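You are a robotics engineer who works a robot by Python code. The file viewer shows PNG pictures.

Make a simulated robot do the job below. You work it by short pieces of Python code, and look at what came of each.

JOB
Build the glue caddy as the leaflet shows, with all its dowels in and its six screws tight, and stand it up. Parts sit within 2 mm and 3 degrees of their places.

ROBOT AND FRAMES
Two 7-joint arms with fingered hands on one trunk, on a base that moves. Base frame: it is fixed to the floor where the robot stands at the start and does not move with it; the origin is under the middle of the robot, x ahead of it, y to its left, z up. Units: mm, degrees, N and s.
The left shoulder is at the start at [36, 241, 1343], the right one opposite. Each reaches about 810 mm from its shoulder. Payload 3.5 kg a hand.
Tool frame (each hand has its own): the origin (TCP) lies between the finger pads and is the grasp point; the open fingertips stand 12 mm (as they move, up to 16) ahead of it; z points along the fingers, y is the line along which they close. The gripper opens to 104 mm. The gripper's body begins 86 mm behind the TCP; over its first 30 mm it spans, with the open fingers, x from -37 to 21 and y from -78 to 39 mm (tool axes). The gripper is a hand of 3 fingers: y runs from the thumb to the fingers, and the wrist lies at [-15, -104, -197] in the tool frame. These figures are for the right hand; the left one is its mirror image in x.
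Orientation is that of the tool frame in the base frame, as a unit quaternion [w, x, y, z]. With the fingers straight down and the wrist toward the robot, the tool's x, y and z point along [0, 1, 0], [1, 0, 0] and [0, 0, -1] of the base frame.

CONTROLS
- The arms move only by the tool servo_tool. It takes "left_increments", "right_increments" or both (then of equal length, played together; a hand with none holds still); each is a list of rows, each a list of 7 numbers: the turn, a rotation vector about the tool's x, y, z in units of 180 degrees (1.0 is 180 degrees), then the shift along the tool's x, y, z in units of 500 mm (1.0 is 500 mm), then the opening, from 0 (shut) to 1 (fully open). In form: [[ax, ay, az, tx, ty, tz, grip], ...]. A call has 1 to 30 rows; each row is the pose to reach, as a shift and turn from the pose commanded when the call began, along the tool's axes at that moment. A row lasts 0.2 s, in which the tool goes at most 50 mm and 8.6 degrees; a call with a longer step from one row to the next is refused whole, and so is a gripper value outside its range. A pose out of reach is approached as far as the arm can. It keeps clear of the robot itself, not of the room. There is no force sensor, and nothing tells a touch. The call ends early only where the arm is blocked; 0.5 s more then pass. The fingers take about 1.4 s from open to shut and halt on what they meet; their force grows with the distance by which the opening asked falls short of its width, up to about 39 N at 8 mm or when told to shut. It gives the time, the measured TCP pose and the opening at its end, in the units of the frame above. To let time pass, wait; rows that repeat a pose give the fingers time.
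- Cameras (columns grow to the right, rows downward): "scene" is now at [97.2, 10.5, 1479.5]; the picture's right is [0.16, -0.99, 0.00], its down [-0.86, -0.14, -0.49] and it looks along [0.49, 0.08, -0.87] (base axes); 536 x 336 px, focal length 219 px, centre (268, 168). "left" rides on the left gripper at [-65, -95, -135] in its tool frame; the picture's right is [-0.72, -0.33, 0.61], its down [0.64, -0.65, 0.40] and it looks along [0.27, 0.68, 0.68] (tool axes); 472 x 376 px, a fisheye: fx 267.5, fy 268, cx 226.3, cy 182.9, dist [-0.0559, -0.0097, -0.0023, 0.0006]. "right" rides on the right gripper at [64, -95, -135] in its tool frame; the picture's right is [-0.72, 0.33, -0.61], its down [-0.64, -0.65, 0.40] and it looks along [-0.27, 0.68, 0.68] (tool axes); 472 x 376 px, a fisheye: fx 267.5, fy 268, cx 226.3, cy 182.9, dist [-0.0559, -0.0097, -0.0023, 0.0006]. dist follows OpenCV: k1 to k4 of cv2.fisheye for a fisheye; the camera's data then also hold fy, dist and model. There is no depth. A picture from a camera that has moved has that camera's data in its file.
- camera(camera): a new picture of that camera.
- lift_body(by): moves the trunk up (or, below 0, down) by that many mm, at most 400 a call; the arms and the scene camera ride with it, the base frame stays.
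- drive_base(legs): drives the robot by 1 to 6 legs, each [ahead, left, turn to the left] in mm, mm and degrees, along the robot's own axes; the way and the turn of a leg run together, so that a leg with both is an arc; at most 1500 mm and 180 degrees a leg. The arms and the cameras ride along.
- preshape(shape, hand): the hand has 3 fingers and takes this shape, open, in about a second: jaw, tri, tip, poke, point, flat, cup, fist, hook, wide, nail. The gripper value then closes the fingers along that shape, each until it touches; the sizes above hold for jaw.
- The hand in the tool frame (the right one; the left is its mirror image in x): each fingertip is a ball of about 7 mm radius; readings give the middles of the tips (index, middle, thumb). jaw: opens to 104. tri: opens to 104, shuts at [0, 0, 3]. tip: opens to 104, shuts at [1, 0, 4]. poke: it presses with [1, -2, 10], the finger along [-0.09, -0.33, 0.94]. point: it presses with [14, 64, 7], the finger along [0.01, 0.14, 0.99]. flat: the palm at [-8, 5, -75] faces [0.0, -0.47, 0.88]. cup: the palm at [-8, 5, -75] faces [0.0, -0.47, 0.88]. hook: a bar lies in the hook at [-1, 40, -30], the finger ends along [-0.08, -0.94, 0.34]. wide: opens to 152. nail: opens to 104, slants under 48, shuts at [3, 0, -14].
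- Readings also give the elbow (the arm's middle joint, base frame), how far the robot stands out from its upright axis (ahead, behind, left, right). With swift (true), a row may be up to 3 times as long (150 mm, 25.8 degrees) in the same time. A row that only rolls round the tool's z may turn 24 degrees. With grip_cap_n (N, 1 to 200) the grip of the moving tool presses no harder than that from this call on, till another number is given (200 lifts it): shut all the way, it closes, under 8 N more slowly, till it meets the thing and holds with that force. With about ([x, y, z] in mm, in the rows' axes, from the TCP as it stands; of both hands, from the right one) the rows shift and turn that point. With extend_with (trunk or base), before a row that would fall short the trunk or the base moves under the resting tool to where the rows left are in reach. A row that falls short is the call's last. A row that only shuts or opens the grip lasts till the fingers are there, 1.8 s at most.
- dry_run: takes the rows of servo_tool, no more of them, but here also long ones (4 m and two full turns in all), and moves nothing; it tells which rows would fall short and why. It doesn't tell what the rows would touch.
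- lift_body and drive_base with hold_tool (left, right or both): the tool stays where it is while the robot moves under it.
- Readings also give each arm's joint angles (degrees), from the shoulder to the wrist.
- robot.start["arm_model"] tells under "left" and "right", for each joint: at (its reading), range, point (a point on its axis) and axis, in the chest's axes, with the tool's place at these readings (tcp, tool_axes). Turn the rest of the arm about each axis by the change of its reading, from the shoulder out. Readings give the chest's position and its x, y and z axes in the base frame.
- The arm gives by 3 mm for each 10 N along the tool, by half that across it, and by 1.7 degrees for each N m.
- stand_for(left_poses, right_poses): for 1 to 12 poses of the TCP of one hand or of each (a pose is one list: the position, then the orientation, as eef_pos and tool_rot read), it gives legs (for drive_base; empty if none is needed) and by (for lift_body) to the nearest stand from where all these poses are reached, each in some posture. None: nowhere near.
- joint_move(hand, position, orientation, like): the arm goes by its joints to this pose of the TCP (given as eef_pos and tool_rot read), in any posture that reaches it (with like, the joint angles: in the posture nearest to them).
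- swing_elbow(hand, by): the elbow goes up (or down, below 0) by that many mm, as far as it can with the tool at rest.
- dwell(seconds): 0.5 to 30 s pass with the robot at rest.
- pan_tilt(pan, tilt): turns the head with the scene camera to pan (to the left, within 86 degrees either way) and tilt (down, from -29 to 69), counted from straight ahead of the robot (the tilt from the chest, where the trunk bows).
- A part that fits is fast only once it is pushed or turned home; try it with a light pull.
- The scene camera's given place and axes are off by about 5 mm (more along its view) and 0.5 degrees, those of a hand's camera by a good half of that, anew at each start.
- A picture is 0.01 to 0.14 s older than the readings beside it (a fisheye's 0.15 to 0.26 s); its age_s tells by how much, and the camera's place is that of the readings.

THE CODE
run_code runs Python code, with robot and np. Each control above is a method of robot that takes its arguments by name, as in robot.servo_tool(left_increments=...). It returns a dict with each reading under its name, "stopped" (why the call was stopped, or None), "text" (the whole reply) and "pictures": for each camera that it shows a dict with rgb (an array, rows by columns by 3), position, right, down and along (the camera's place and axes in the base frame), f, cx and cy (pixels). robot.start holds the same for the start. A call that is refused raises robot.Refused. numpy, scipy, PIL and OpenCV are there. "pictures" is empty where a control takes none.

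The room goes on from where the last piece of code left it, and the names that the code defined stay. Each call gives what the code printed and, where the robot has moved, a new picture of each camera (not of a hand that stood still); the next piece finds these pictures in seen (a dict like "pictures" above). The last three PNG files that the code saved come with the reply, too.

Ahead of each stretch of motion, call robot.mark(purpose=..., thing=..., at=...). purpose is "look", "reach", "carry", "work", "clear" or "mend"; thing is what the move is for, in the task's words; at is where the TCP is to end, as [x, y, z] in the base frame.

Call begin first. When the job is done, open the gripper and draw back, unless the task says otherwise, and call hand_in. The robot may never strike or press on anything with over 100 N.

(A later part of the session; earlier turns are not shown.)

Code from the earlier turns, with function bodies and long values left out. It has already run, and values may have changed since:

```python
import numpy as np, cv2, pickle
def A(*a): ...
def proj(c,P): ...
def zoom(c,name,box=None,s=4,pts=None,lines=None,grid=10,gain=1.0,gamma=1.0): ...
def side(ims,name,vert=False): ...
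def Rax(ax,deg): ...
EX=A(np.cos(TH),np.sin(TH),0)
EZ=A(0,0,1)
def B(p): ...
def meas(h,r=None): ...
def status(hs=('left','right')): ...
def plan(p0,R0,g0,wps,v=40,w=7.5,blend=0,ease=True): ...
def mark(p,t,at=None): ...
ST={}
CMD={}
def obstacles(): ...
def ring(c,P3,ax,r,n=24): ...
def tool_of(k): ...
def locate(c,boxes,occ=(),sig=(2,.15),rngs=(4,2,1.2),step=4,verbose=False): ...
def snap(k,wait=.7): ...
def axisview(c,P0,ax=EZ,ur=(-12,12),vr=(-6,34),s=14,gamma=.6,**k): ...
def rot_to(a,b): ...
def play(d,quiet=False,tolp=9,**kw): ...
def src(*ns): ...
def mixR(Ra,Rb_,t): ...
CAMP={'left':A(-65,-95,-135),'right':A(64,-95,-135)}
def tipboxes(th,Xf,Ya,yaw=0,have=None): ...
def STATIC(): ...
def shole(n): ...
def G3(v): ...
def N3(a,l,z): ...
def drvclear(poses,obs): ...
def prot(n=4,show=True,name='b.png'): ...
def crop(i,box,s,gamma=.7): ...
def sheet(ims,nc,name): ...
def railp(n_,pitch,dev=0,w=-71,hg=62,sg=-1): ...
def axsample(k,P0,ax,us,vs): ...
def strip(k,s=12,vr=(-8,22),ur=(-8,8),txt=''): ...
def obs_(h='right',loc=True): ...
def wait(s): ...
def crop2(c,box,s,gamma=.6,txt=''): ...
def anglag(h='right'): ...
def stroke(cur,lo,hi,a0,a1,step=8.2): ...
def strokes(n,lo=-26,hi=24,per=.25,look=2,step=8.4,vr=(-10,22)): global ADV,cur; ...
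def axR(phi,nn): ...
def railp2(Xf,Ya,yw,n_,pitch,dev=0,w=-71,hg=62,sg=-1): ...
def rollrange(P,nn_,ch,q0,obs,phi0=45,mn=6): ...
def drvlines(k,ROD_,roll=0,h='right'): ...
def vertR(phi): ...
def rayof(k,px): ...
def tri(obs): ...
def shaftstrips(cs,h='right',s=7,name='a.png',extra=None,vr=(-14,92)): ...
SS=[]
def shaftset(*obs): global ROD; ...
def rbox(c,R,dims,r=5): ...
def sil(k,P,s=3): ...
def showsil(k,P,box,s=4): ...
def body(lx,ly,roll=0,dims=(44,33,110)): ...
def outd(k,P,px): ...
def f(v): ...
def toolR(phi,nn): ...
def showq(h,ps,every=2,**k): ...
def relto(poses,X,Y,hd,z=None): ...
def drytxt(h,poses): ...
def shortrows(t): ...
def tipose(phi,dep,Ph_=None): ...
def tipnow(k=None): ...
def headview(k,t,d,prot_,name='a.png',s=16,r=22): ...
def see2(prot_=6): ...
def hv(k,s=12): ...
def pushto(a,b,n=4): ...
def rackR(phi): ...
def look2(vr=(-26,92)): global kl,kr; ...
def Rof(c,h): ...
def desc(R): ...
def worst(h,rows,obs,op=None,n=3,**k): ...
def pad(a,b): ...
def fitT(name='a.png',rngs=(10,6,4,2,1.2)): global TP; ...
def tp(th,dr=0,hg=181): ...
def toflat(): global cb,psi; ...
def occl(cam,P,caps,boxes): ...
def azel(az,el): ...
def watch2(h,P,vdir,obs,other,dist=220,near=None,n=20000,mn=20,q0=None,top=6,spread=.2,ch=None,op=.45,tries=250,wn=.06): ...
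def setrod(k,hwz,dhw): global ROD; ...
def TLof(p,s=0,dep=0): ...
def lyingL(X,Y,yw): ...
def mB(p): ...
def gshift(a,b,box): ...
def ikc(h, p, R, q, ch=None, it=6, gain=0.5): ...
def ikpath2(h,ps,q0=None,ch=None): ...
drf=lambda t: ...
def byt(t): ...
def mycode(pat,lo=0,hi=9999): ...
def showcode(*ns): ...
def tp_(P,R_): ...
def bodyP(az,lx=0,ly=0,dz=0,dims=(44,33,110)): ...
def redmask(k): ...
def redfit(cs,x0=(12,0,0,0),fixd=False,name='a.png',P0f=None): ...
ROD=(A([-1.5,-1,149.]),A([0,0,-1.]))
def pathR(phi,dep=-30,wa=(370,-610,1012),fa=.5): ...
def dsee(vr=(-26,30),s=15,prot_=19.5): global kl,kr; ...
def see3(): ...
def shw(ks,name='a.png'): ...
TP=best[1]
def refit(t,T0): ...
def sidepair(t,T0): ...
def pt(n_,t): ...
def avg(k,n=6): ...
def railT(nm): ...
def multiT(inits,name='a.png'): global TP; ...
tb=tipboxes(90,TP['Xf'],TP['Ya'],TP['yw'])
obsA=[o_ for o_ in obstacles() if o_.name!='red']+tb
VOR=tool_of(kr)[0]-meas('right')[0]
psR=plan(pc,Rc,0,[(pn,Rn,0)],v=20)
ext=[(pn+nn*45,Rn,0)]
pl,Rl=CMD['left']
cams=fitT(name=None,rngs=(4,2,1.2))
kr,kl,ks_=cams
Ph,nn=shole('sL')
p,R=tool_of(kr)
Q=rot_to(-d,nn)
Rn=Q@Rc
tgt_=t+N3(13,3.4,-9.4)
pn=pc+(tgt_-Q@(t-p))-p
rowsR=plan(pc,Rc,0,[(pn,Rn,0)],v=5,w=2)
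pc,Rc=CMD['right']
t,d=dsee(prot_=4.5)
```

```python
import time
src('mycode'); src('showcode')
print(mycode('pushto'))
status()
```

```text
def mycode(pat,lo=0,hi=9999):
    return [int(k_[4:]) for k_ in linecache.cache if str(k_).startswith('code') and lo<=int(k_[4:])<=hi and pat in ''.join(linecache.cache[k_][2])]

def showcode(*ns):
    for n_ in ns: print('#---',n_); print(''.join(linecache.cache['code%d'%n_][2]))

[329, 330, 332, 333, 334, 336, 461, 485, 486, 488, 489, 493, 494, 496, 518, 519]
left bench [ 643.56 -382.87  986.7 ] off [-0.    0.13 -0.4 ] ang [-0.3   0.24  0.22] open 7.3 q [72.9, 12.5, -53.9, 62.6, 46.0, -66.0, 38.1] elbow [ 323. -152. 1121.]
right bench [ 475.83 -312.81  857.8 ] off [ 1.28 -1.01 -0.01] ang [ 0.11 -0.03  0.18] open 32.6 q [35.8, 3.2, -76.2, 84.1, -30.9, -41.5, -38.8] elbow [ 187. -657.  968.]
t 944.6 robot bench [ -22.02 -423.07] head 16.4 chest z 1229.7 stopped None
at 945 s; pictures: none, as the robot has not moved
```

```python
t,d=dsee(prot_=4.5)
side([zoom(kl,None,(0,0,472,376),1.6,gamma=.7,grid=50),zoom(kr,None,(0,0,472,376),1.6,gamma=.7,grid=50)],'c.png')
print(B(Ph),nn,TP)
```

```text
tip [-5.71  0.47  2.16] [100.     0.31   0.39] lag [ 1.29 -1.   -0.01] [[7.9, 22.5, 3.9], [-10.1, 27.9, 4.6], [-14.3, -22.6, 1.1]]
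[ 629.72 -314.06  858.3 ] [0.96 0.3  0.  ] {'zt': np.float64(800.3653394305702), 'L': np.float64(249.52867664720634), 'rW': np.float64(80.34553486897174), 'rT': np.float64(16.801229452759603), 'hW': np.float64(60.36596290235703), 'hT': np.float64(16.636603883524433), 'sW': np.float64(160.17555645613504), 'sH': np.float64(210.49934979560018), 'sT': np.float64(17.678536853387765), 'bW': np.float64(123.63712689126928), 'bT': np.float64(16.8490260880292), 'r1X': np.float64(349.89842890261974), 'r1Y': np.float64(82.5075671280966), 'r1a': np.float64(-5.264442498070831), 'hX': 350, 'hY': 80, 'ha': -5.6, 'AX': np.float64(345.4504026265728), 'AY': np.float64(-431.77642445089805), 'Aa': np.float64(3.6097149860029214), 'BX': np.float64(774.0968993402621), 'BY': np.float64(111.9337796861823), 'Ba': np.float64(-1.188855260592609), 'r2X': np.float64(812.4181848553065), 'r2Y': np.float64(397.32963945991634), 'r2a': np.float64(-3.188095278801588), 'bX': np.float64(668.1749646139573), 'bY': np.float64(-396.76271701038655), 'ba': np.float64(22.374609350535476), 'kX': np.float64(382.9886197536988), 'kY': np.float64(-625.7560439566286), 'ka': np.float64(-3.858521610196477), 'kW': np.float64(120.5148449295852), 'kT': np.float64(35.426530387019426), 'cX': np.float64(649.67942182151), 'cY': np.float64(-631.511236649997), 'ca': np.float64(-0.3223474096677134), 'cW': np.float64(70.27709624931765), 'cL': np.float64(189.85031504015623), 'cT': np.float64(69.89001808682023), 'lX': 409.5, 'lY': -8.5, 'lz': np.float64(805.6662723802723), 'lyaw': -12.2, 'ltilt': np.float64(30.372711822501312), 'lW': np.float64(420.8838210411767), 'lH': np.float64(299.87363823807914), 'A0X': np.float64(646.1401982325784), 'A0Y': np.float64(369.5043238817932), 'A0a': np.float64(0.14857678341605082), 'A1X': np.float64(314.6666036912682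), 'A1Y': np.float64(337.34984674554187), 'A1a': np.float64(81.3916802512059), 'A2X': np.float64(530.4874433805226), 'A2Y': np.float64(298.34723118082667), 'A2a': np.float64(86.0382704445245), 'tX': 277, 'tT': 28, 'ta': 0, 'gap': 0, 'last': 0, 'th': np.float64(89.91543959195809), 'Xf': np.float64(629.4908209647936), 'Ya': np.float64(-385.05544439366173), 'yw': np.float64(-0.18571419063751576)}
at 945 s; pictures: a.png, c.png
```

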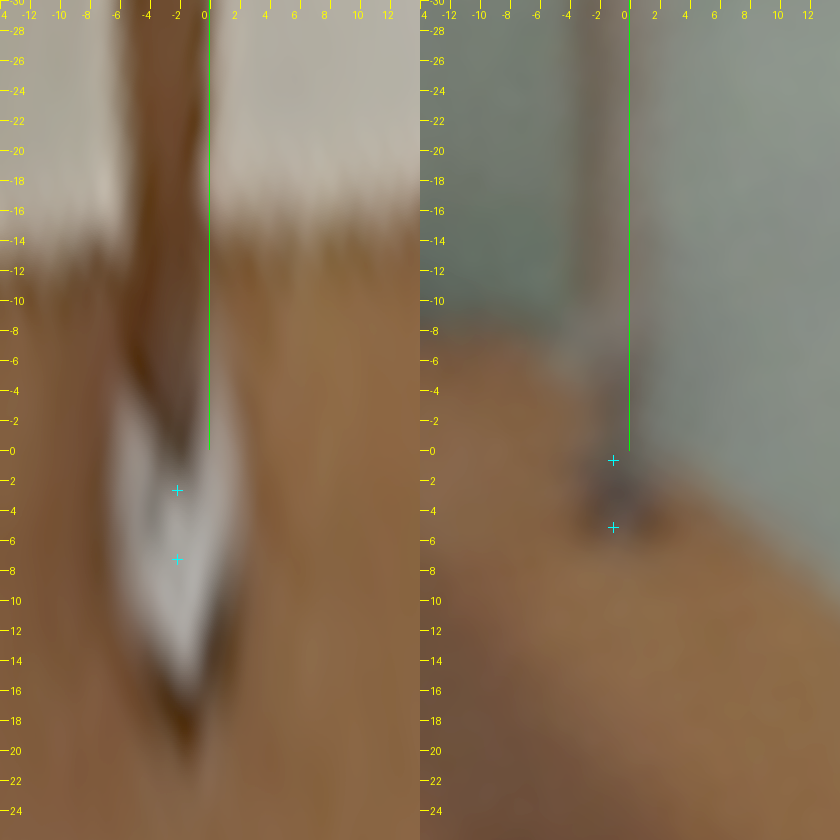

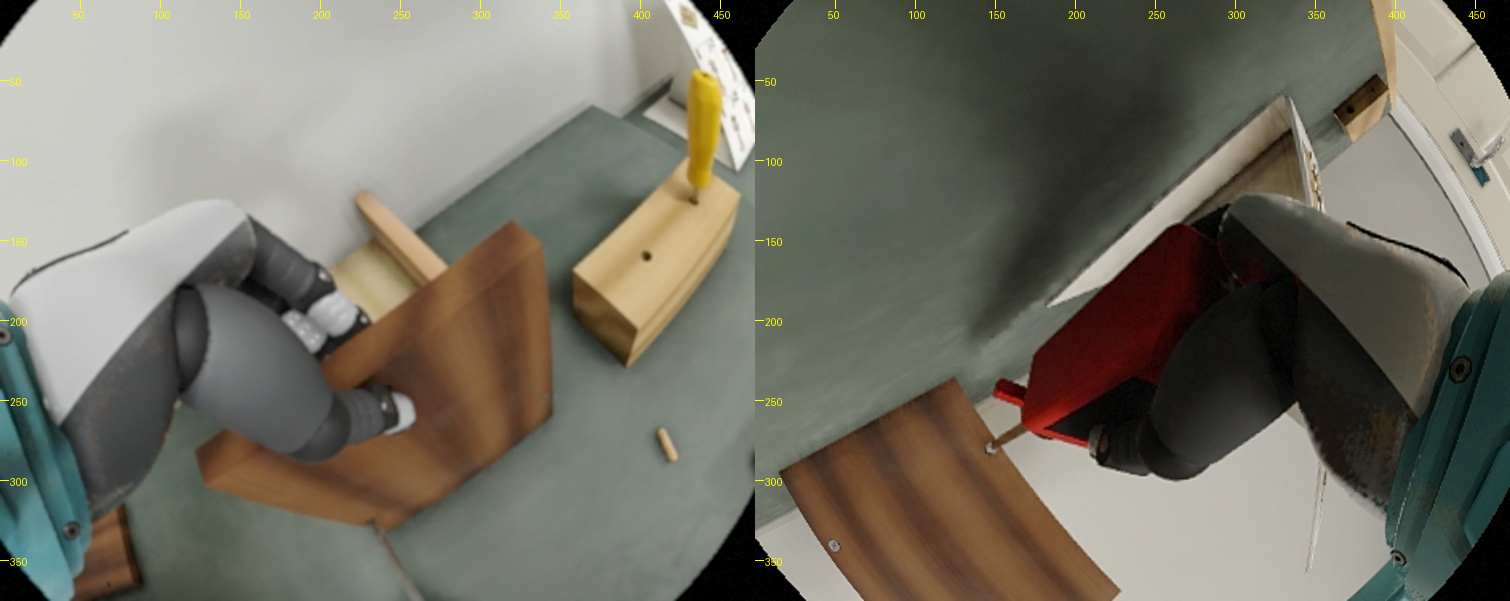

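```python
Ph,nn=shole('sL'); ly=np.cross(EZ,nn)
PR0=CMD['right']; PL0=CMD['left']; ML0=meas('left')[0]; MR0=meas('right')[0]
def pushR(a,adv=0,n=4,**kw):
    p0=CMD['right'][0]; l_=max(0,a-adv)
    p1=PR0[0]+nn*a+(EZ*.33-np.cross(EZ,nn)*.27)*l_
    return play({'right':[(p0+(p1-p0)*f_,PR0[1],0) for f_ in np.linspace(0,1,n+1)[1:]]},quiet=True,tolp=40,**kw)
mark('work','screw',PR0[0]+nn*7)
ks=[see3()]
pushR(14,3,4,grip_cap_n=200); ks.append(see3())
shw(ks); print(ST['r']['right_fingertips'])
```

```text
944.6 left moved 0.0 R adv 0.0 lag [ 1.29 -1.   -0.01] ang [ 0.11 -0.03  0.18] Llag [-0.    0.13 -0.4 ] 32.6 Ltips y [8.5, 8.2, -18.0]
945.9 left moved 0.7 R adv 3.8 lag [-8.9   2.46 -3.14] ang [0.02 0.55 0.41] Llag [ 0.71  0.75 -1.  ] 29.4 Ltips y [8.5, 8.2, -17.2]
[[10.6, 20.4, 2.9], [-8.4, 28.4, 4.6], [-17.0, -20.6, -0.4]]
at 946 s; pictures: scene, right, a.png
```

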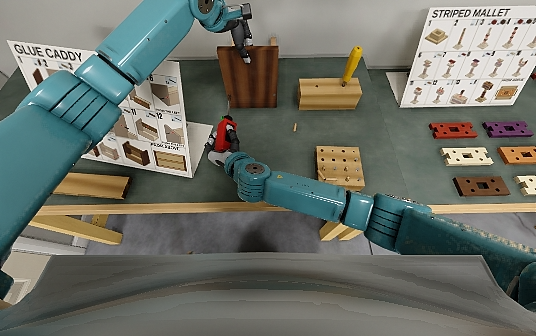

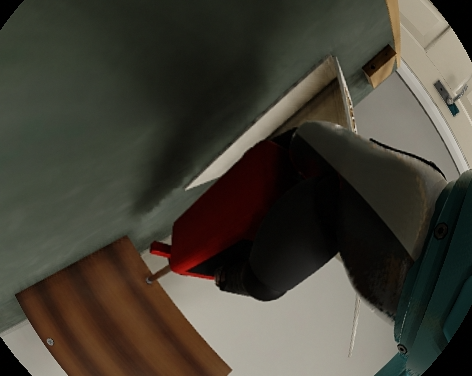

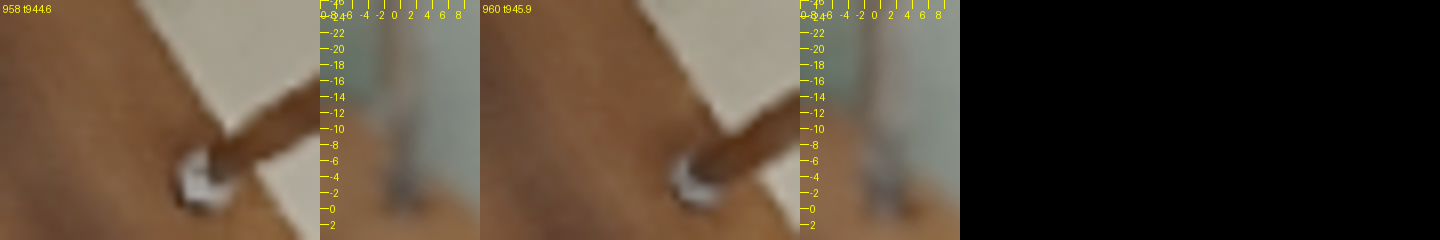

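```python
ks=[ks[-1]]
pushR(23,4,4); ks.append(see3()); print(ST['r']['right_fingertips'])
wait(.7); ks.append(see3())
shw(ks); print(ST['r']['right_fingertips'])
```

```text
947.1 left moved 0.3 R adv 6.9 lag [-14.79   4.18  -6.08] ang [-0.7   0.92  0.49] Llag [ 0.33  0.87 -0.9 ] 30.0 Ltips y [8.5, 8.2, -16.8]
[[4.7, 22.4, 2.5], [-9.8, 27.7, 3.5], [-16.6, -22.0, 0.2]]
949.1 left moved 0.4 R adv 8.6 lag [-13.15   4.72  -5.38] ang [-0.67  0.99  0.46] Llag [ 0.37  0.65 -0.9 ] 30.0 Ltips y [8.5, 8.2, -17.9]
[[4.7, 22.4, 2.5], [-9.8, 27.7, 3.5], [-16.6, -22.0, 0.2]]
at 950 s; pictures: scene, right, a.png
```

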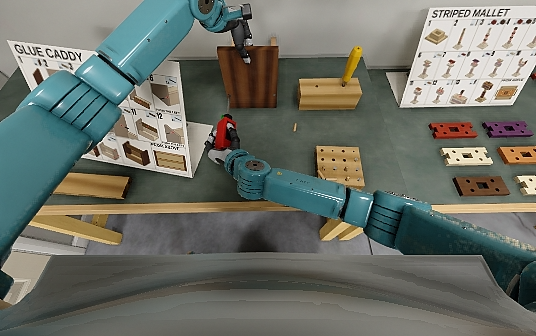

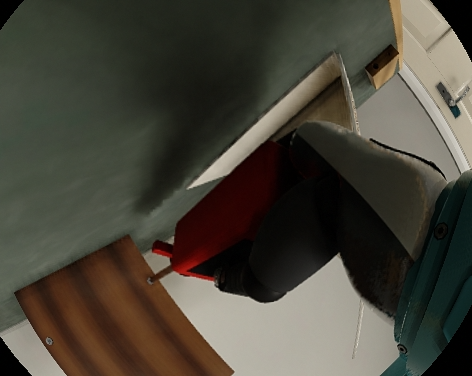

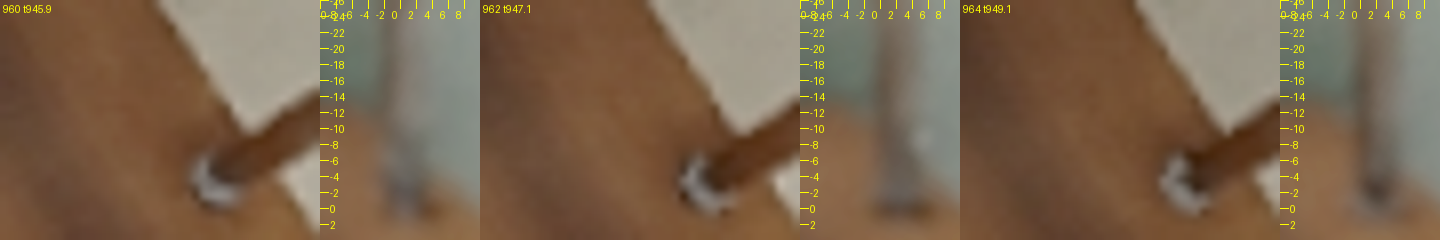

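```python
k_,kl_=see3()
kla=avg(kl_); kr=locate(k_,STATIC(),sig=(2.5,.3),rngs=(7,4,2,1.2)); kra=avg(kr)
ims=[axisview(kla,shole(nm)[0],-nn,ur=(-10,10),vr=(-12,8),s=22,lines=[A([shole(nm)[0]-np.cross(EZ,nn)*6,shole(nm)[0]+np.cross(EZ,nn)*6])])[0] for nm in ('sL','sR')]
for nm in ('sL','sR'):
    uv=proj(kr,shole(nm)[0]); ims.append(zoom(kra,None,(int(uv[0]-8),int(uv[1]-8),int(uv[0]+10),int(uv[1]+10)),24,gamma=.8,grid=5,lines=[ring(kr,shole(nm)[0],nn,4.2)]))
side(ims,'a.png'); print(robot.dwell.__doc__ if hasattr(robot.dwell,'__doc__') else ''); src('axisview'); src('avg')
```

```text
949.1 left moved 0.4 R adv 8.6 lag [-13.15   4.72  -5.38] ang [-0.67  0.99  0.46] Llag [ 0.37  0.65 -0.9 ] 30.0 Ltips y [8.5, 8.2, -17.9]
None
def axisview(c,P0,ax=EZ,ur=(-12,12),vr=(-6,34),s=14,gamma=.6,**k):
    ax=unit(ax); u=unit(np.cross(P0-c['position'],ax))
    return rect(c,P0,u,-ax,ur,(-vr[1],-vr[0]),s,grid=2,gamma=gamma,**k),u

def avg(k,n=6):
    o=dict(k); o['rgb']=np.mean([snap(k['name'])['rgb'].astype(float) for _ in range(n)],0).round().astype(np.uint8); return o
at 951 s; pictures: a.png
```

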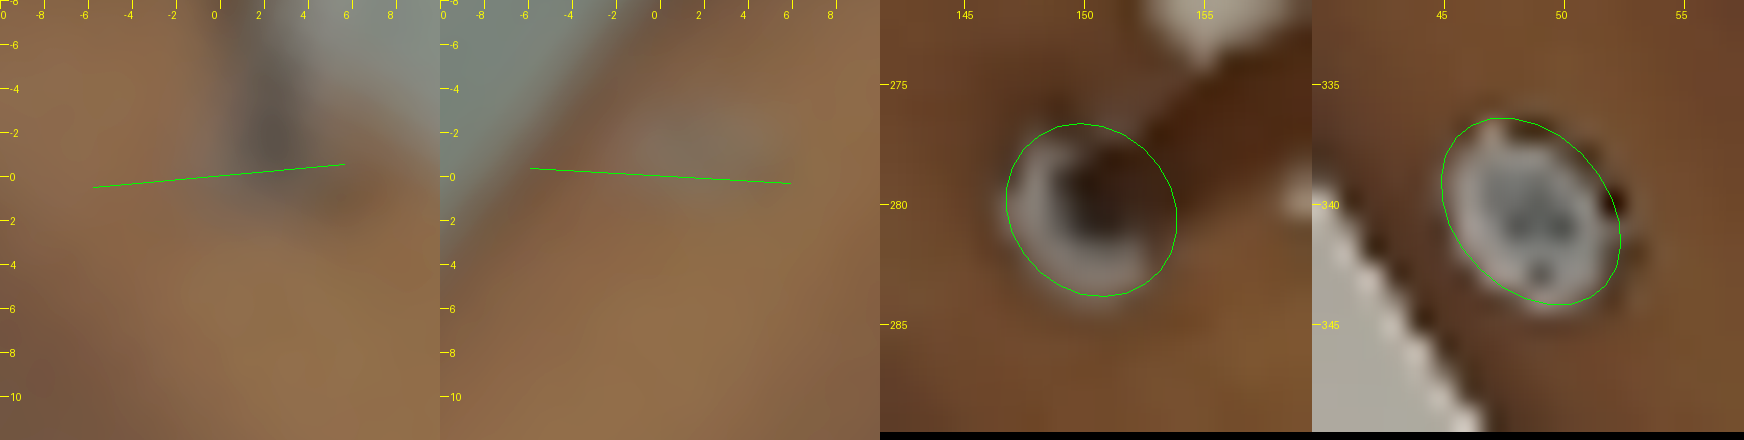

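```python
ks=[see3()]
pushR(29,5,3); ks.append(see3()); print(ST['r']['right_fingertips'])
for i in range(3): ks.append(see3())
shw(ks); print(ST['r']['right_fingertips'])
side([zoom(k_,None,(142,270,162,288),18,gamma=.7,grid=5) for k_,_ in ks],'b.png')
```

```text
949.1 left moved 0.4 R adv 8.6 lag [-13.15   4.72  -5.38] ang [-0.67  0.99  0.46] Llag [ 0.37  0.65 -0.9 ] 30.0 Ltips y [8.5, 8.2, -17.9]
951.4 left moved 0.2 R adv 9.6 lag [-18.08   6.16  -5.93] ang [-0.79  1.29  0.58] Llag [ 0.2  0.8 -0.8] 30.0 Ltips y [8.5, 8.2, -17.9]
[[4.7, 22.4, 2.5], [-9.8, 27.7, 3.5], [-16.6, -22.0, 0.2]]
951.4 left moved 0.2 R adv 9.6 lag [-18.08   6.16  -5.93] ang [-0.79  1.29  0.58] Llag [ 0.2  0.8 -0.8] 30.0 Ltips y [8.5, 8.2, -17.9]
951.4 left moved 0.2 R adv 9.6 lag [-18.08   6.16  -5.93] ang [-0.79  1.29  0.58] Llag [ 0.2  0.8 -0.8] 30.0 Ltips y [8.5, 8.2, -17.9]
951.4 left moved 0.2 R adv 9.6 lag [-18.08   6.16  -5.93] ang [-0.79  1.29  0.58] Llag [ 0.2  0.8 -0.8] 30.0 Ltips y [8.5, 8.2, -17.9]
[[4.7, 22.4, 2.5], [-9.8, 27.7, 3.5], [-16.6, -22.0, 0.2]]
at 952 s; pictures: scene, a.png, b.png
```

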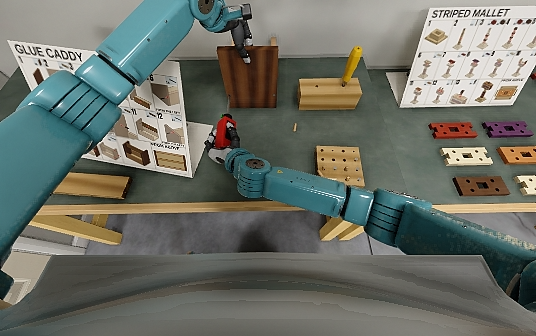

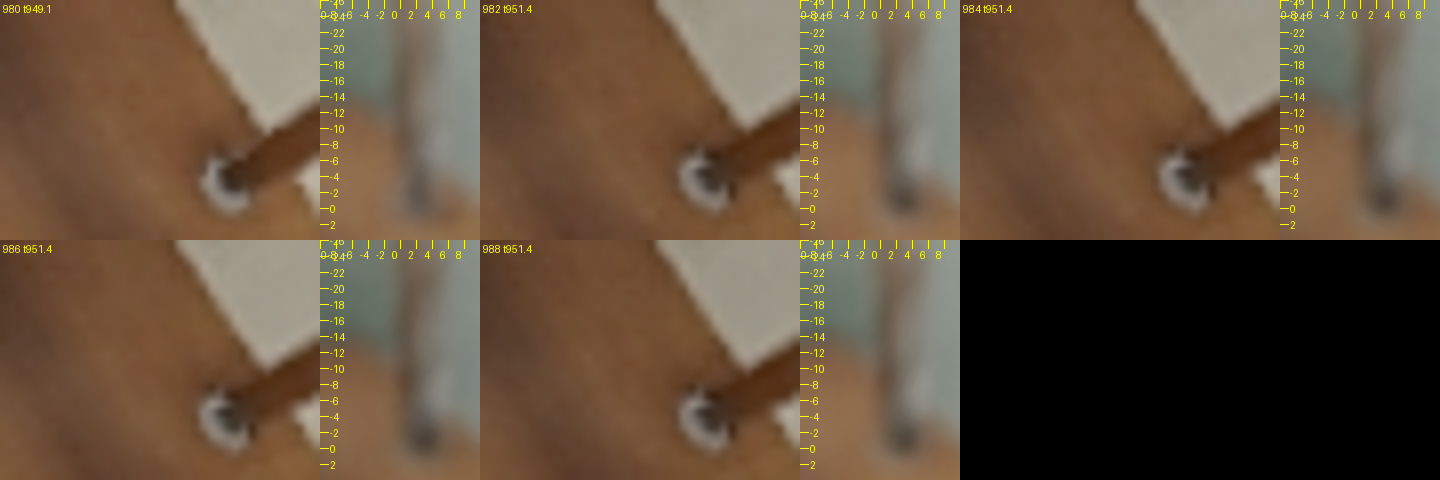

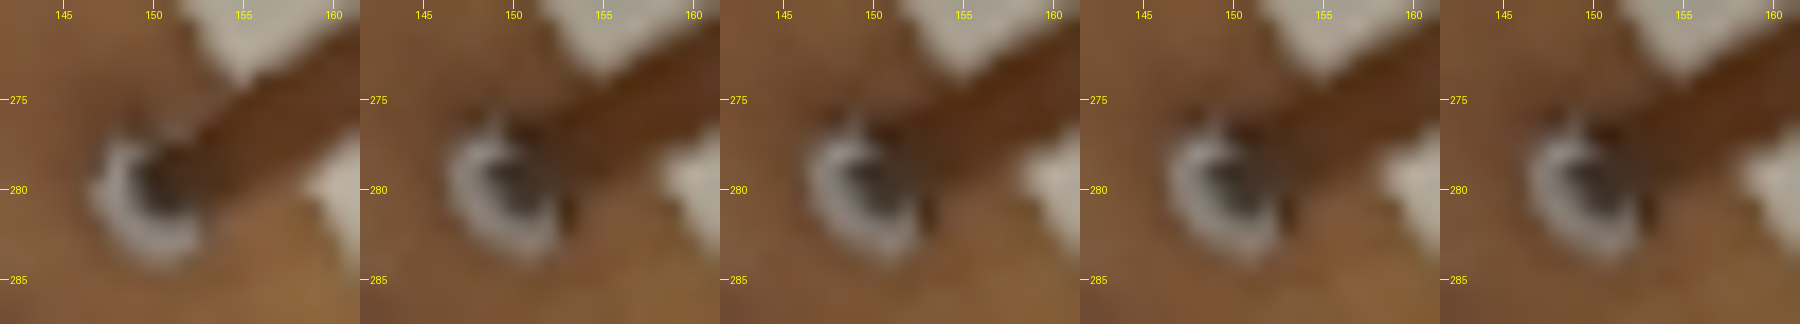

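```python
ks=[]
for i in range(3):
    ks.append(snap('right')); time.sleep(.3)
print([k_.get('t') for k_ in ks], list(ks[0].keys()))
kra=avg(ks[0]); kr=locate(ks[0],STATIC(),sig=(2.5,.3),rngs=(7,4,2,1.2)); kra=avg(kr)
ims=[]
for nm in ('sL','sR'):
    uv=proj(kr,shole(nm)[0]); ims.append(zoom(kra,None,(int(uv[0]-8),int(uv[1]-8),int(uv[0]+10),int(uv[1]+10)),24,gamma=.8,grid=5))
kl=locate(snap('left'),STATIC(),sig=(2.5,.3),rngs=(4,2,1.2)); kla=avg(kl)
ims+=[axisview(kla,shole(nm)[0],-nn,ur=(-10,10),vr=(-12,8),s=22)[0] for nm in ('sL','sR')]
side(ims,'a.png')
```

```text
[951.4, 951.4, 951.4] ['position', 'right', 'down', 'along', 'f', 'cx', 'cy', 'fy', 'dist', 'model', 'age_s', 'rgb', 'name', 't', 'left_eef_pos', 'left_tool_rot', 'right_eef_pos', 'right_tool_rot', 'left_opening', 'right_opening', 'left_fingertips', 'right_fingertips', 'robot x, y, heading', 'head pan, tilt', 'chest position', 'chest axes', 'id', '_R0', '_p0', 'masks']
at 952 s; pictures: a.png
```

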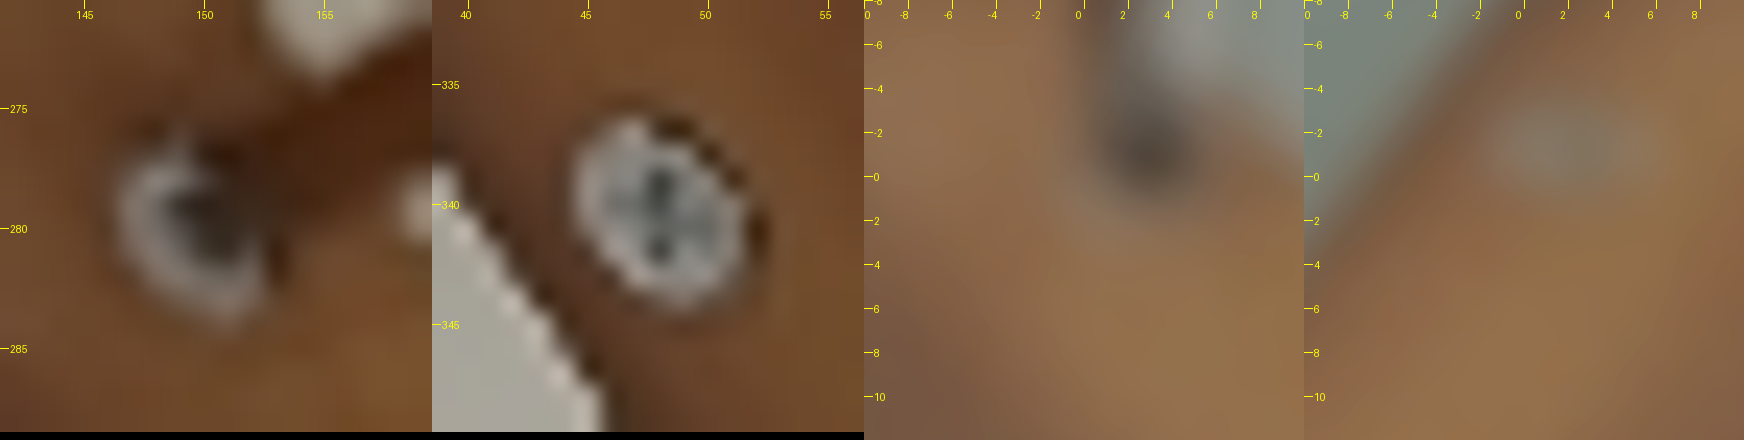

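```python
pc,Rc=CMD['right']; dS=shole('sR')[0]-shole('sL')[0]
tb=tipboxes(90,TP['Xf'],TP['Ya'],TP['yw']); obsA=[o_ for o_ in obstacles() if o_.name!='red']+tb
pa=PR0[0]+nn*7
rows=[(pc+(pa-pc)*f_,Rc,0) for f_ in (.4,.75,1)]+plan(pa,Rc,0,[(pa-nn*12,Rc,0),(pa-nn*20+dS*.2,Rc,0),(pa-nn*20+dS*.8,Rc,0),(pa-nn*13+dS,Rc,0)],v=25)
ext=[(pa+dS+nn*25,Rc,0)]
print(len(rows),worst('right',rows+ext,obsA,op=.33,n=4),drvclear(rows,obsA),shortrows(drytxt('right',rows+ext)),ikpath2('right',rows+ext)[-1][0].round())
```

```text
12 (np.float64(0.2), 26, [(-20, 'cam', 'block'), (25, 'fing', 'table'), (28, 'wrist', 'block'), (32, 'cam', 'table')]) [(-4, 'side'), (1, 'railL'), (28, 'railR'), (31, 'table')] ok [ 31.  24. -64.  98. -19. -30. -50.]
at 952 s; pictures: scene
```

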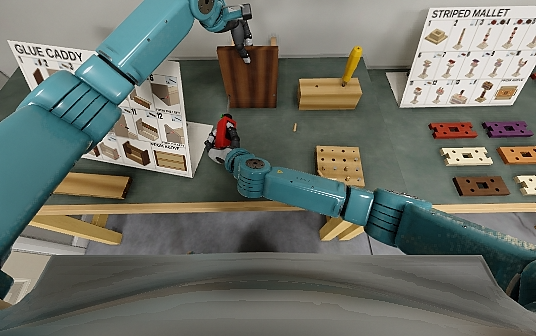

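```python
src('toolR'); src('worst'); print(ROD)
PhR=shole('sR')[0]
p_,R_=meas('right'); tipT=R_.T@(Ph+nn*2-p_); print(tipT)
for dphi in (-60,-45,-30,-20,-10,0,10,20,30,45,60,80):
    Q=Rax(nn,dphi); Rn=Q@Rc; pn=PhR-Rn@tipT
    ps=[(pn-nn*15,Rn,0),(pn+nn*3,Rn,0)]
    try: q=ikpath2('right',plan(pa,Rc,0,[ps[0]],v=30)+ps[1:])[-1]
    except Exception as e: q=[np.zeros(7),e]
    print(dphi,worst('right',ps,obsA,op=.33,n=4)[2][:3],drvclear(ps[:1],obsA)[:3],q[0].round(),q[1:],B(pn+Rn@CAMP['right']).round())
```

```text
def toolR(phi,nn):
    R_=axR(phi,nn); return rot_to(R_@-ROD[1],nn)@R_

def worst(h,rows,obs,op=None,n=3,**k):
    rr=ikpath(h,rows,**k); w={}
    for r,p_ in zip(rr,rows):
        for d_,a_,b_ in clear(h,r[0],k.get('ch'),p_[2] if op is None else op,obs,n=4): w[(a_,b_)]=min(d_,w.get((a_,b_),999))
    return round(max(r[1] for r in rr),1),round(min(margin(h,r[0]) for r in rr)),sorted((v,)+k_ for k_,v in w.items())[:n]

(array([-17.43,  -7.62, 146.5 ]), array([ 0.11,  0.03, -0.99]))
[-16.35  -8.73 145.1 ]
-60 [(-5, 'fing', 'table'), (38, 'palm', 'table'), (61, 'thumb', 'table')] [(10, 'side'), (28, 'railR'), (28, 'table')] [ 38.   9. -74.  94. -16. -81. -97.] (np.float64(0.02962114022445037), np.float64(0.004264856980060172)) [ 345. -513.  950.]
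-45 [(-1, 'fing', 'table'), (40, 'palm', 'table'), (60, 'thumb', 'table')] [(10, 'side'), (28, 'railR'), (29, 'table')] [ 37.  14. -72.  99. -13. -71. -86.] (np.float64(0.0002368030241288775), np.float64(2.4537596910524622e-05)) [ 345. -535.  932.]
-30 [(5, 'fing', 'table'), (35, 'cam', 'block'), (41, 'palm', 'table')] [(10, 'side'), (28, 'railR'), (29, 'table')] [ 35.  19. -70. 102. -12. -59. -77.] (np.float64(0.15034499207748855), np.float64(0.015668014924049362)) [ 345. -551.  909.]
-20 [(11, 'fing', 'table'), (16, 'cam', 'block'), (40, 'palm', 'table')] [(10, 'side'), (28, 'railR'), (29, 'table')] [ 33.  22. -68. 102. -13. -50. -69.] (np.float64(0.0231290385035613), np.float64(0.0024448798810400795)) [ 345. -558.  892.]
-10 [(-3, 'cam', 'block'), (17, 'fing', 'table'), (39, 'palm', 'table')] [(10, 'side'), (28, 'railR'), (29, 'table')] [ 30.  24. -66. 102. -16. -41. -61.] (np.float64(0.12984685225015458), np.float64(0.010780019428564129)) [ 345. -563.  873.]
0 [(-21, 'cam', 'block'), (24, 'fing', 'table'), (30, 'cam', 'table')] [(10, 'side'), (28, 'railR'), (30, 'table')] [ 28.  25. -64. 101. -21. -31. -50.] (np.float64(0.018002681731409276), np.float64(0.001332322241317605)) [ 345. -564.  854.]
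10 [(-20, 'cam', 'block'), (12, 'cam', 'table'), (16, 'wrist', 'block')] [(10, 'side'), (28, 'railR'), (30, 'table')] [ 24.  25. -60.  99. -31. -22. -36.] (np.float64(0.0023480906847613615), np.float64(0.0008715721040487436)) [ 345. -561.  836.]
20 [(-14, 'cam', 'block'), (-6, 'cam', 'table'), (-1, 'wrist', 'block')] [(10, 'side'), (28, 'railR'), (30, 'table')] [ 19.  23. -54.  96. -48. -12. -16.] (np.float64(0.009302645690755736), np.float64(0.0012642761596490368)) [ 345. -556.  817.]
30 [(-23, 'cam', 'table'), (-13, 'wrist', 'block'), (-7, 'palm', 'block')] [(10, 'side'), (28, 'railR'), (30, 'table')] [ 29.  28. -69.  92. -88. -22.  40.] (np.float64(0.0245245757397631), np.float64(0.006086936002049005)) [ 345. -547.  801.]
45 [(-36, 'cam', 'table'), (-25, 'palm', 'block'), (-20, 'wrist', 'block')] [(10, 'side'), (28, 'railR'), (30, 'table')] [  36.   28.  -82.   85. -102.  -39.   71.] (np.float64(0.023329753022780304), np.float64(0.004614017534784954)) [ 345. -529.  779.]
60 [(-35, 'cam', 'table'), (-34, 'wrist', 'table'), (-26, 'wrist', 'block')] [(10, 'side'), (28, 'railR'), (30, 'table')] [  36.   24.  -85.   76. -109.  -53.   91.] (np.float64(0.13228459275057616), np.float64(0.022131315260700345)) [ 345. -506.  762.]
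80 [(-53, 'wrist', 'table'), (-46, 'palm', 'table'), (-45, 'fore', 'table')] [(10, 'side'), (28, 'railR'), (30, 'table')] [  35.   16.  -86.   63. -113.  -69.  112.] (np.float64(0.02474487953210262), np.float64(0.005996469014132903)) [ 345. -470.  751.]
at 952 s; pictures: none, as the robot has not moved
```

```python
print([ (o_.name,B(o_.c).round(),o_.h) for o_ in obsA if o_.name=='block'] if hasattr(obsA[0],'c') else vars(obsA[0]).keys())
Q=Rax(nn,-20); Rn=Q@Rc
tip0=pa+Rc@tipT
def tp(tip,R): return (tip-R@tipT,R,0)
rows=[(pc+(pa-pc)*f_,Rc,0) for f_ in (.4,.75,1)]+plan(pa,Rc,0,[tp(tip0-nn*12,Rc),tp(tip0-nn*20+dS*.2,mixR(Rc,Rn,.3)),tp(tip0-nn*21+dS*.8,Rn),tp(tip0-nn*15+dS,Rn)],v=22)
ext=[tp(tip0+dS+nn*20,Rn)]
print(len(rows),worst('right',rows+ext,obsA,op=.33,n=4),drvclear(rows[4:],obsA),shortrows(drytxt('right',rows+ext)))
mark('work','screw',rows[-1][0])
play({'right':rows})
cams=fitT(name=None,rngs=(4,2,1.2)); kr,kl,ks_=cams; Ph,nn=shole('sR')
t,d=dsee(vr=(-30,60),s=10,prot_=0)
```

```text
[('block', array([ 383., -626.,  826.]), array([60.5, 60.5, 26. ]))]
13 (np.float64(0.2), 26, [(12, 'fing', 'table'), (17, 'cam', 'block'), (32, 'cam', 'table'), (39, 'palm', 'table')]) [(12, 'side'), (30, 'railR'), (30, 'table'), (32, 'railL')] ok
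right bench [ 467.09 -454.06  856.  ] off [ 1.01  0.49 -0.93] ang [ 0.18 -0.22 -0.08] open 28.8 q [40.5, 25.3, -80.8, 106.1, -16.4, -55.1, -55.9] elbow [ 195. -773.  997.]
t 954.9 robot bench [ -22.02 -423.07] head 16.4 chest z 1228.2 stopped None
0.72 {'th': 90.0, 'Xf': 629.2, 'Ya': -382.4, 'yw': -1.1}
TCP h,w,n [186.53   1.09  14.98] tips [[185.2, -6.8, 22.7], [183.1, 11.1, 22.8], [183.6, 1.2, -3.5]] y axis [-0.01 -0.11  0.99]
tip [-12.2   -0.86   1.27] [99.99  1.57  0.53] lag [ 1.    0.51 -0.93] [[9.8, 22.2, 3.5], [-9.8, 27.9, 4.4], [-14.3, -22.7, 0.0]]
at 955 s; pictures: scene, right, a.png
```

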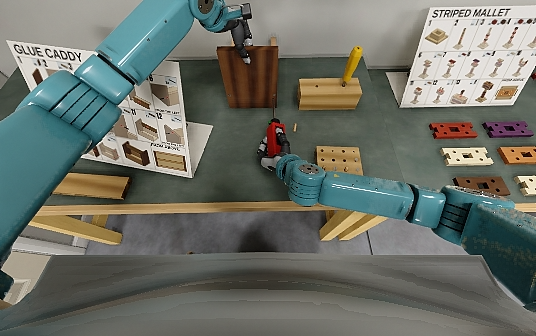

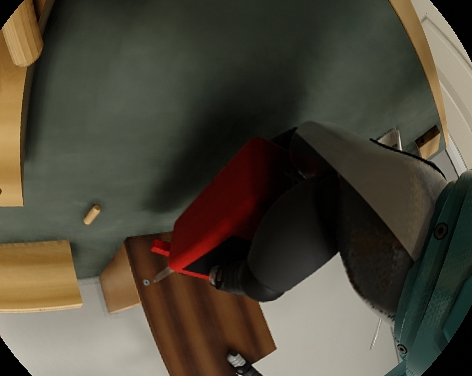

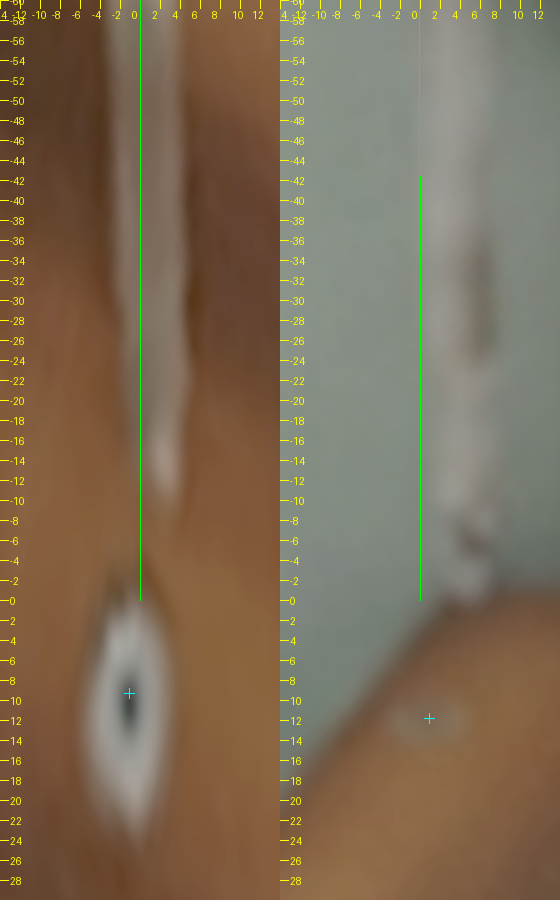

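```python
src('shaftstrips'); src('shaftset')
sR_before=avg(kr)
uv=proj(kr,Ph); 
kla=avg(kl)
a_=zoom(sR_before,None,(int(uv[0]-8),int(uv[1]-22),int(uv[0]+30),int(uv[1]+8)),20,gamma=.8,grid=5)
b_=axisview(kla,shole('sL')[0],-nn,ur=(-10,10),vr=(-12,12),s=22,lines=[A([shole('sL')[0]-np.cross(EZ,nn)*6,shole('sL')[0]+np.cross(EZ,nn)*6])])[0]
side([a_,b_],'b.png')
print([(G3(u),G3(c_['position']-t)) for c_,u in SS[:2]])
```

```text
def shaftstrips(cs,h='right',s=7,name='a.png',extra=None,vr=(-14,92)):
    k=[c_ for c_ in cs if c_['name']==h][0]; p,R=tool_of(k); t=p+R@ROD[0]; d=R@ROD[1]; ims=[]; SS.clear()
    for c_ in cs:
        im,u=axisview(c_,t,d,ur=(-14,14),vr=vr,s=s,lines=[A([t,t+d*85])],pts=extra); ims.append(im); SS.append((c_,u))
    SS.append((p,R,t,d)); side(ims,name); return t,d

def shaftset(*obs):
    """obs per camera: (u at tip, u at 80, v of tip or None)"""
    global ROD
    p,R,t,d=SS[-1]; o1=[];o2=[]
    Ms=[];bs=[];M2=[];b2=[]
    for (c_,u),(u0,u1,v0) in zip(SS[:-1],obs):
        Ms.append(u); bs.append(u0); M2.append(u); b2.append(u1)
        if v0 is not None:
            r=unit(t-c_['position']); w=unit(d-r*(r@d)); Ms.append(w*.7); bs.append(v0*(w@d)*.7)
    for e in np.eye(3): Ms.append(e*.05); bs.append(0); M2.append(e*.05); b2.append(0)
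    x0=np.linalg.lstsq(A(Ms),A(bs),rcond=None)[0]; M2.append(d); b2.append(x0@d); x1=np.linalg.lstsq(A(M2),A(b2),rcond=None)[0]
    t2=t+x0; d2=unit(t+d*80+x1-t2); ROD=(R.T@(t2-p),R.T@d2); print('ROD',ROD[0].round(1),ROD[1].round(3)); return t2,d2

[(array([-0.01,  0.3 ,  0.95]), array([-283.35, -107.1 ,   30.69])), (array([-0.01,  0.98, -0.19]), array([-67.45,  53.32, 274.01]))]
at 955 s; pictures: b.png
```

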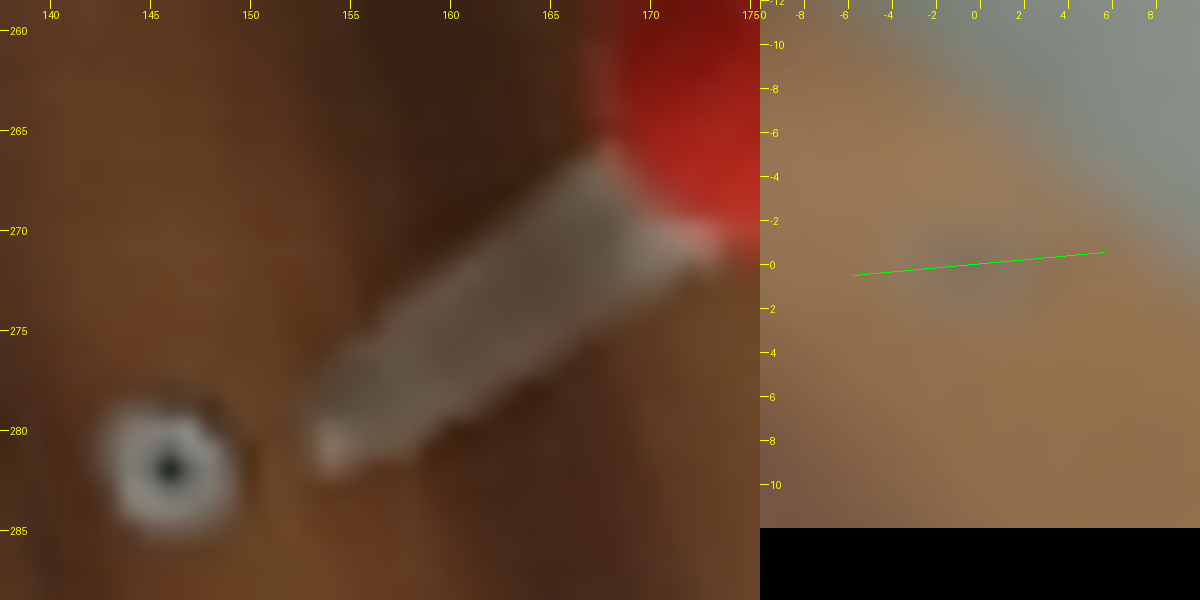

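```python
t,d=shaftset((2.0,0.1,None),(4.8,3.5,0)); print(G3(t-Ph),G3(-d*100))
p,R=tool_of(kr)
pc,Rc=CMD['right']; Q=rot_to(-d,nn); Rn=Q@Rc
tgt_=t+N3(9,-5.3,-1.3)
pn=pc+(tgt_-Q@(t-p))-p
rowsR=plan(pc,Rc,0,[(pn,Rn,0)],v=5,w=2); print(G3(pn-pc),worst('right',rowsR,obsA,op=.33,n=3))
play({'right':rowsR})
t,d=dsee(prot_=0)
```

```text
ROD [-21.3  -4.4 145.8] [ 0.14  0.03 -0.99]
[-12.62   4.12   1.8 ] [99.91  3.59  2.38]
[ 8.83 -0.01  2.2 ] (np.float64(0.1), 38, [(14, 'fing', 'table'), (20, 'cam', 'block'), (44, 'palm', 'table')])
right bench [ 475.78 -455.1   857.5 ] off [ 0.87 -0.38 -1.63] ang [-0.01 -0.24  0.04] open 29.2 q [41.5, 24.1, -79.9, 105.3, -13.8, -56.8, -56.3] elbow [ 200. -766.  996.]
t 955.8 robot bench [ -22.02 -423.07] head 16.4 chest z 1228.2 stopped None
tip [-5.11 -1.52  0.98] [100.     0.37   0.18] lag [ 0.87 -0.36 -1.63] [[9.4, 22.1, 2.7], [-6.4, 27.9, 4.4], [-13.8, -23.4, 0.1]]
at 956 s; pictures: scene, right, a.png
```

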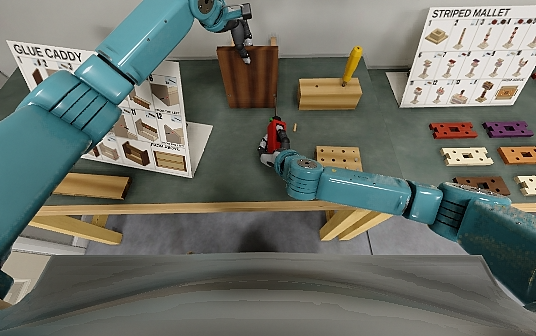

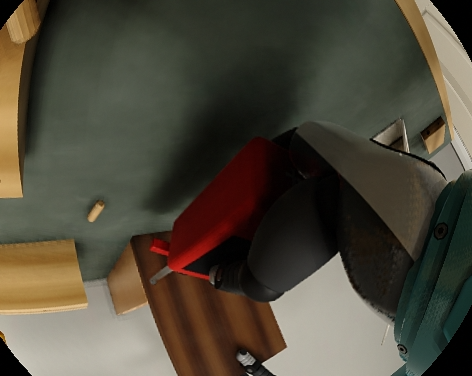

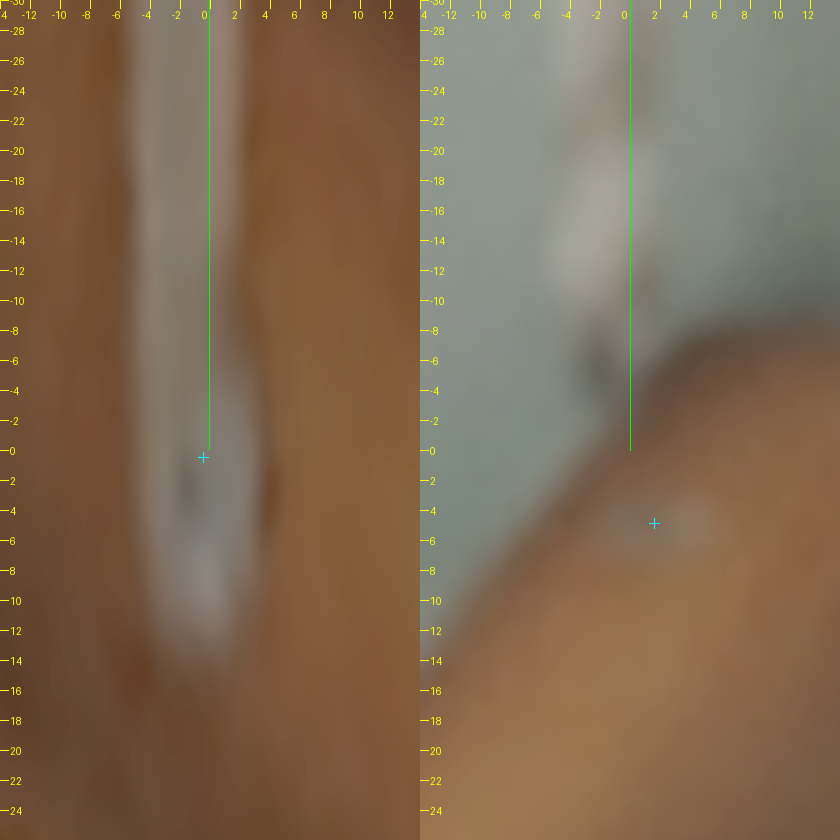

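```python
pc,Rc=CMD['right']
play({'right':[(pc+N3(1.5,2.2,.5),Rc,0),(pc+N3(4.5,2.5,.6),Rc,0)]},quiet=True)
t,d=dsee(prot_=0)
```

```text
tip [-1.08  1.58  1.47] [100.     0.31   0.18] lag [ 0.72 -0.49 -2.43] [[9.4, 22.1, 2.7], [-6.4, 27.9, 4.4], [-13.8, -23.4, 0.1]]
at 957 s; pictures: scene, right, a.png
```

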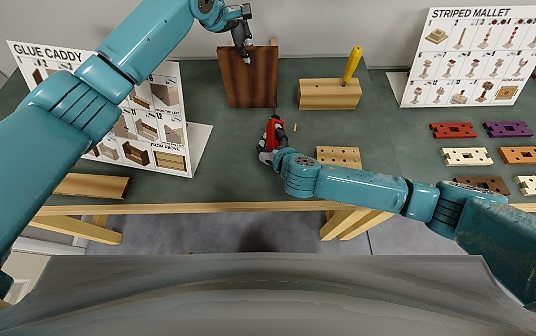

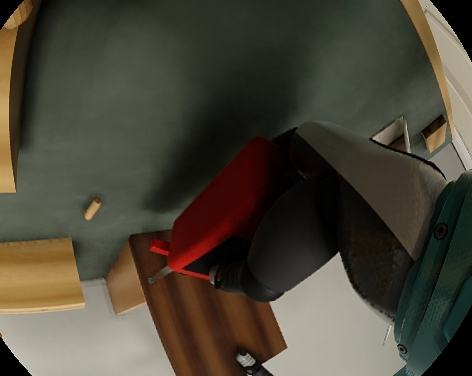

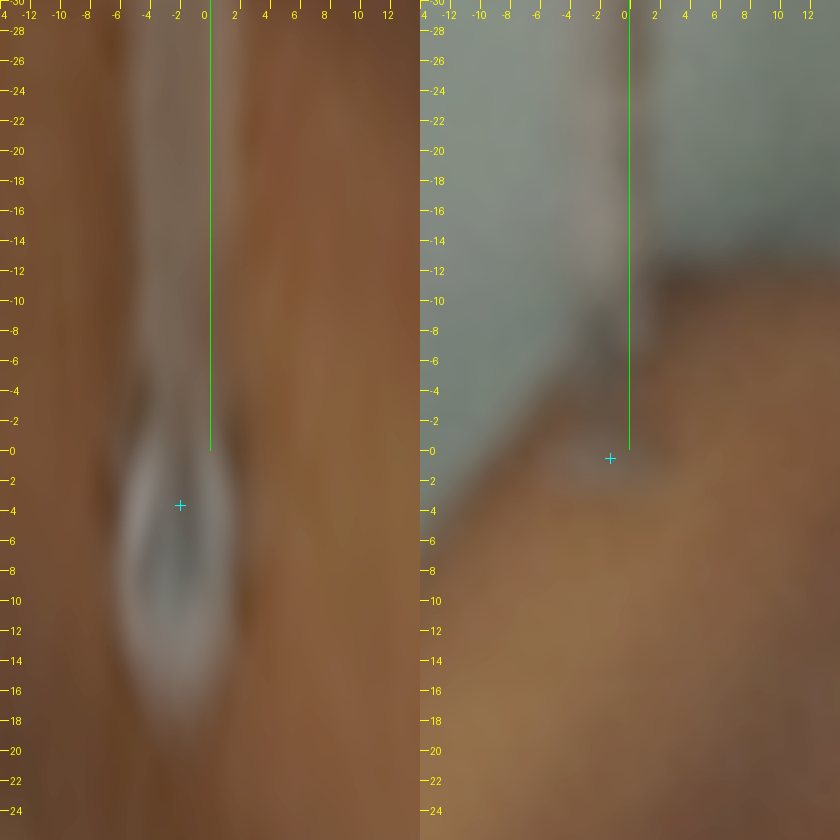

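```python
PR0=CMD['right']; PL0=CMD['left']; ML0=meas('left')[0]; MR0=meas('right')[0]
def pushR(a,adv=0,n=4,cy=-.2,cz=.37,**kw):
    p0=CMD['right'][0]; l_=max(0,a-adv)
    p1=PR0[0]+nn*a+(EZ*cz+np.cross(EZ,nn)*cy)*l_
    return play({'right':[(p0+(p1-p0)*f_,PR0[1],0) for f_ in np.linspace(0,1,n+1)[1:]]},quiet=True,tolp=40,**kw)
mark('work','screw',PR0[0]+nn*6)
ks=[see3()]
pushR(16,5,4); ks.append(see3())
shw(ks); print(ST['r']['right_fingertips'])
side([zoom(k_,None,(142,270,162,288),18,gamma=.7,grid=5) for k_,_ in ks],'b.png')
```

```text
956.5 left moved 0.0 R adv 0.0 lag [ 0.72 -0.49 -2.43] ang [-0.01 -0.24  0.04] Llag [ 1.03  0.46 -1.2 ] 29.2 Ltips y [8.5, 6.7, -18.3]
957.8 left moved -0.8 R adv 5.7 lag [-9.63  1.1  -4.7 ] ang [-0.77  0.74 -0.24] Llag [ 0.27 -2.13  0.4 ] 29.3 Ltips y [8.5, 7.1, -18.1]
[[6.8, 21.3, 3.7], [-7.2, 27.9, 4.6], [-17.6, -22.1, -0.3]]
at 958 s; pictures: scene, right, a.png, b.png
```

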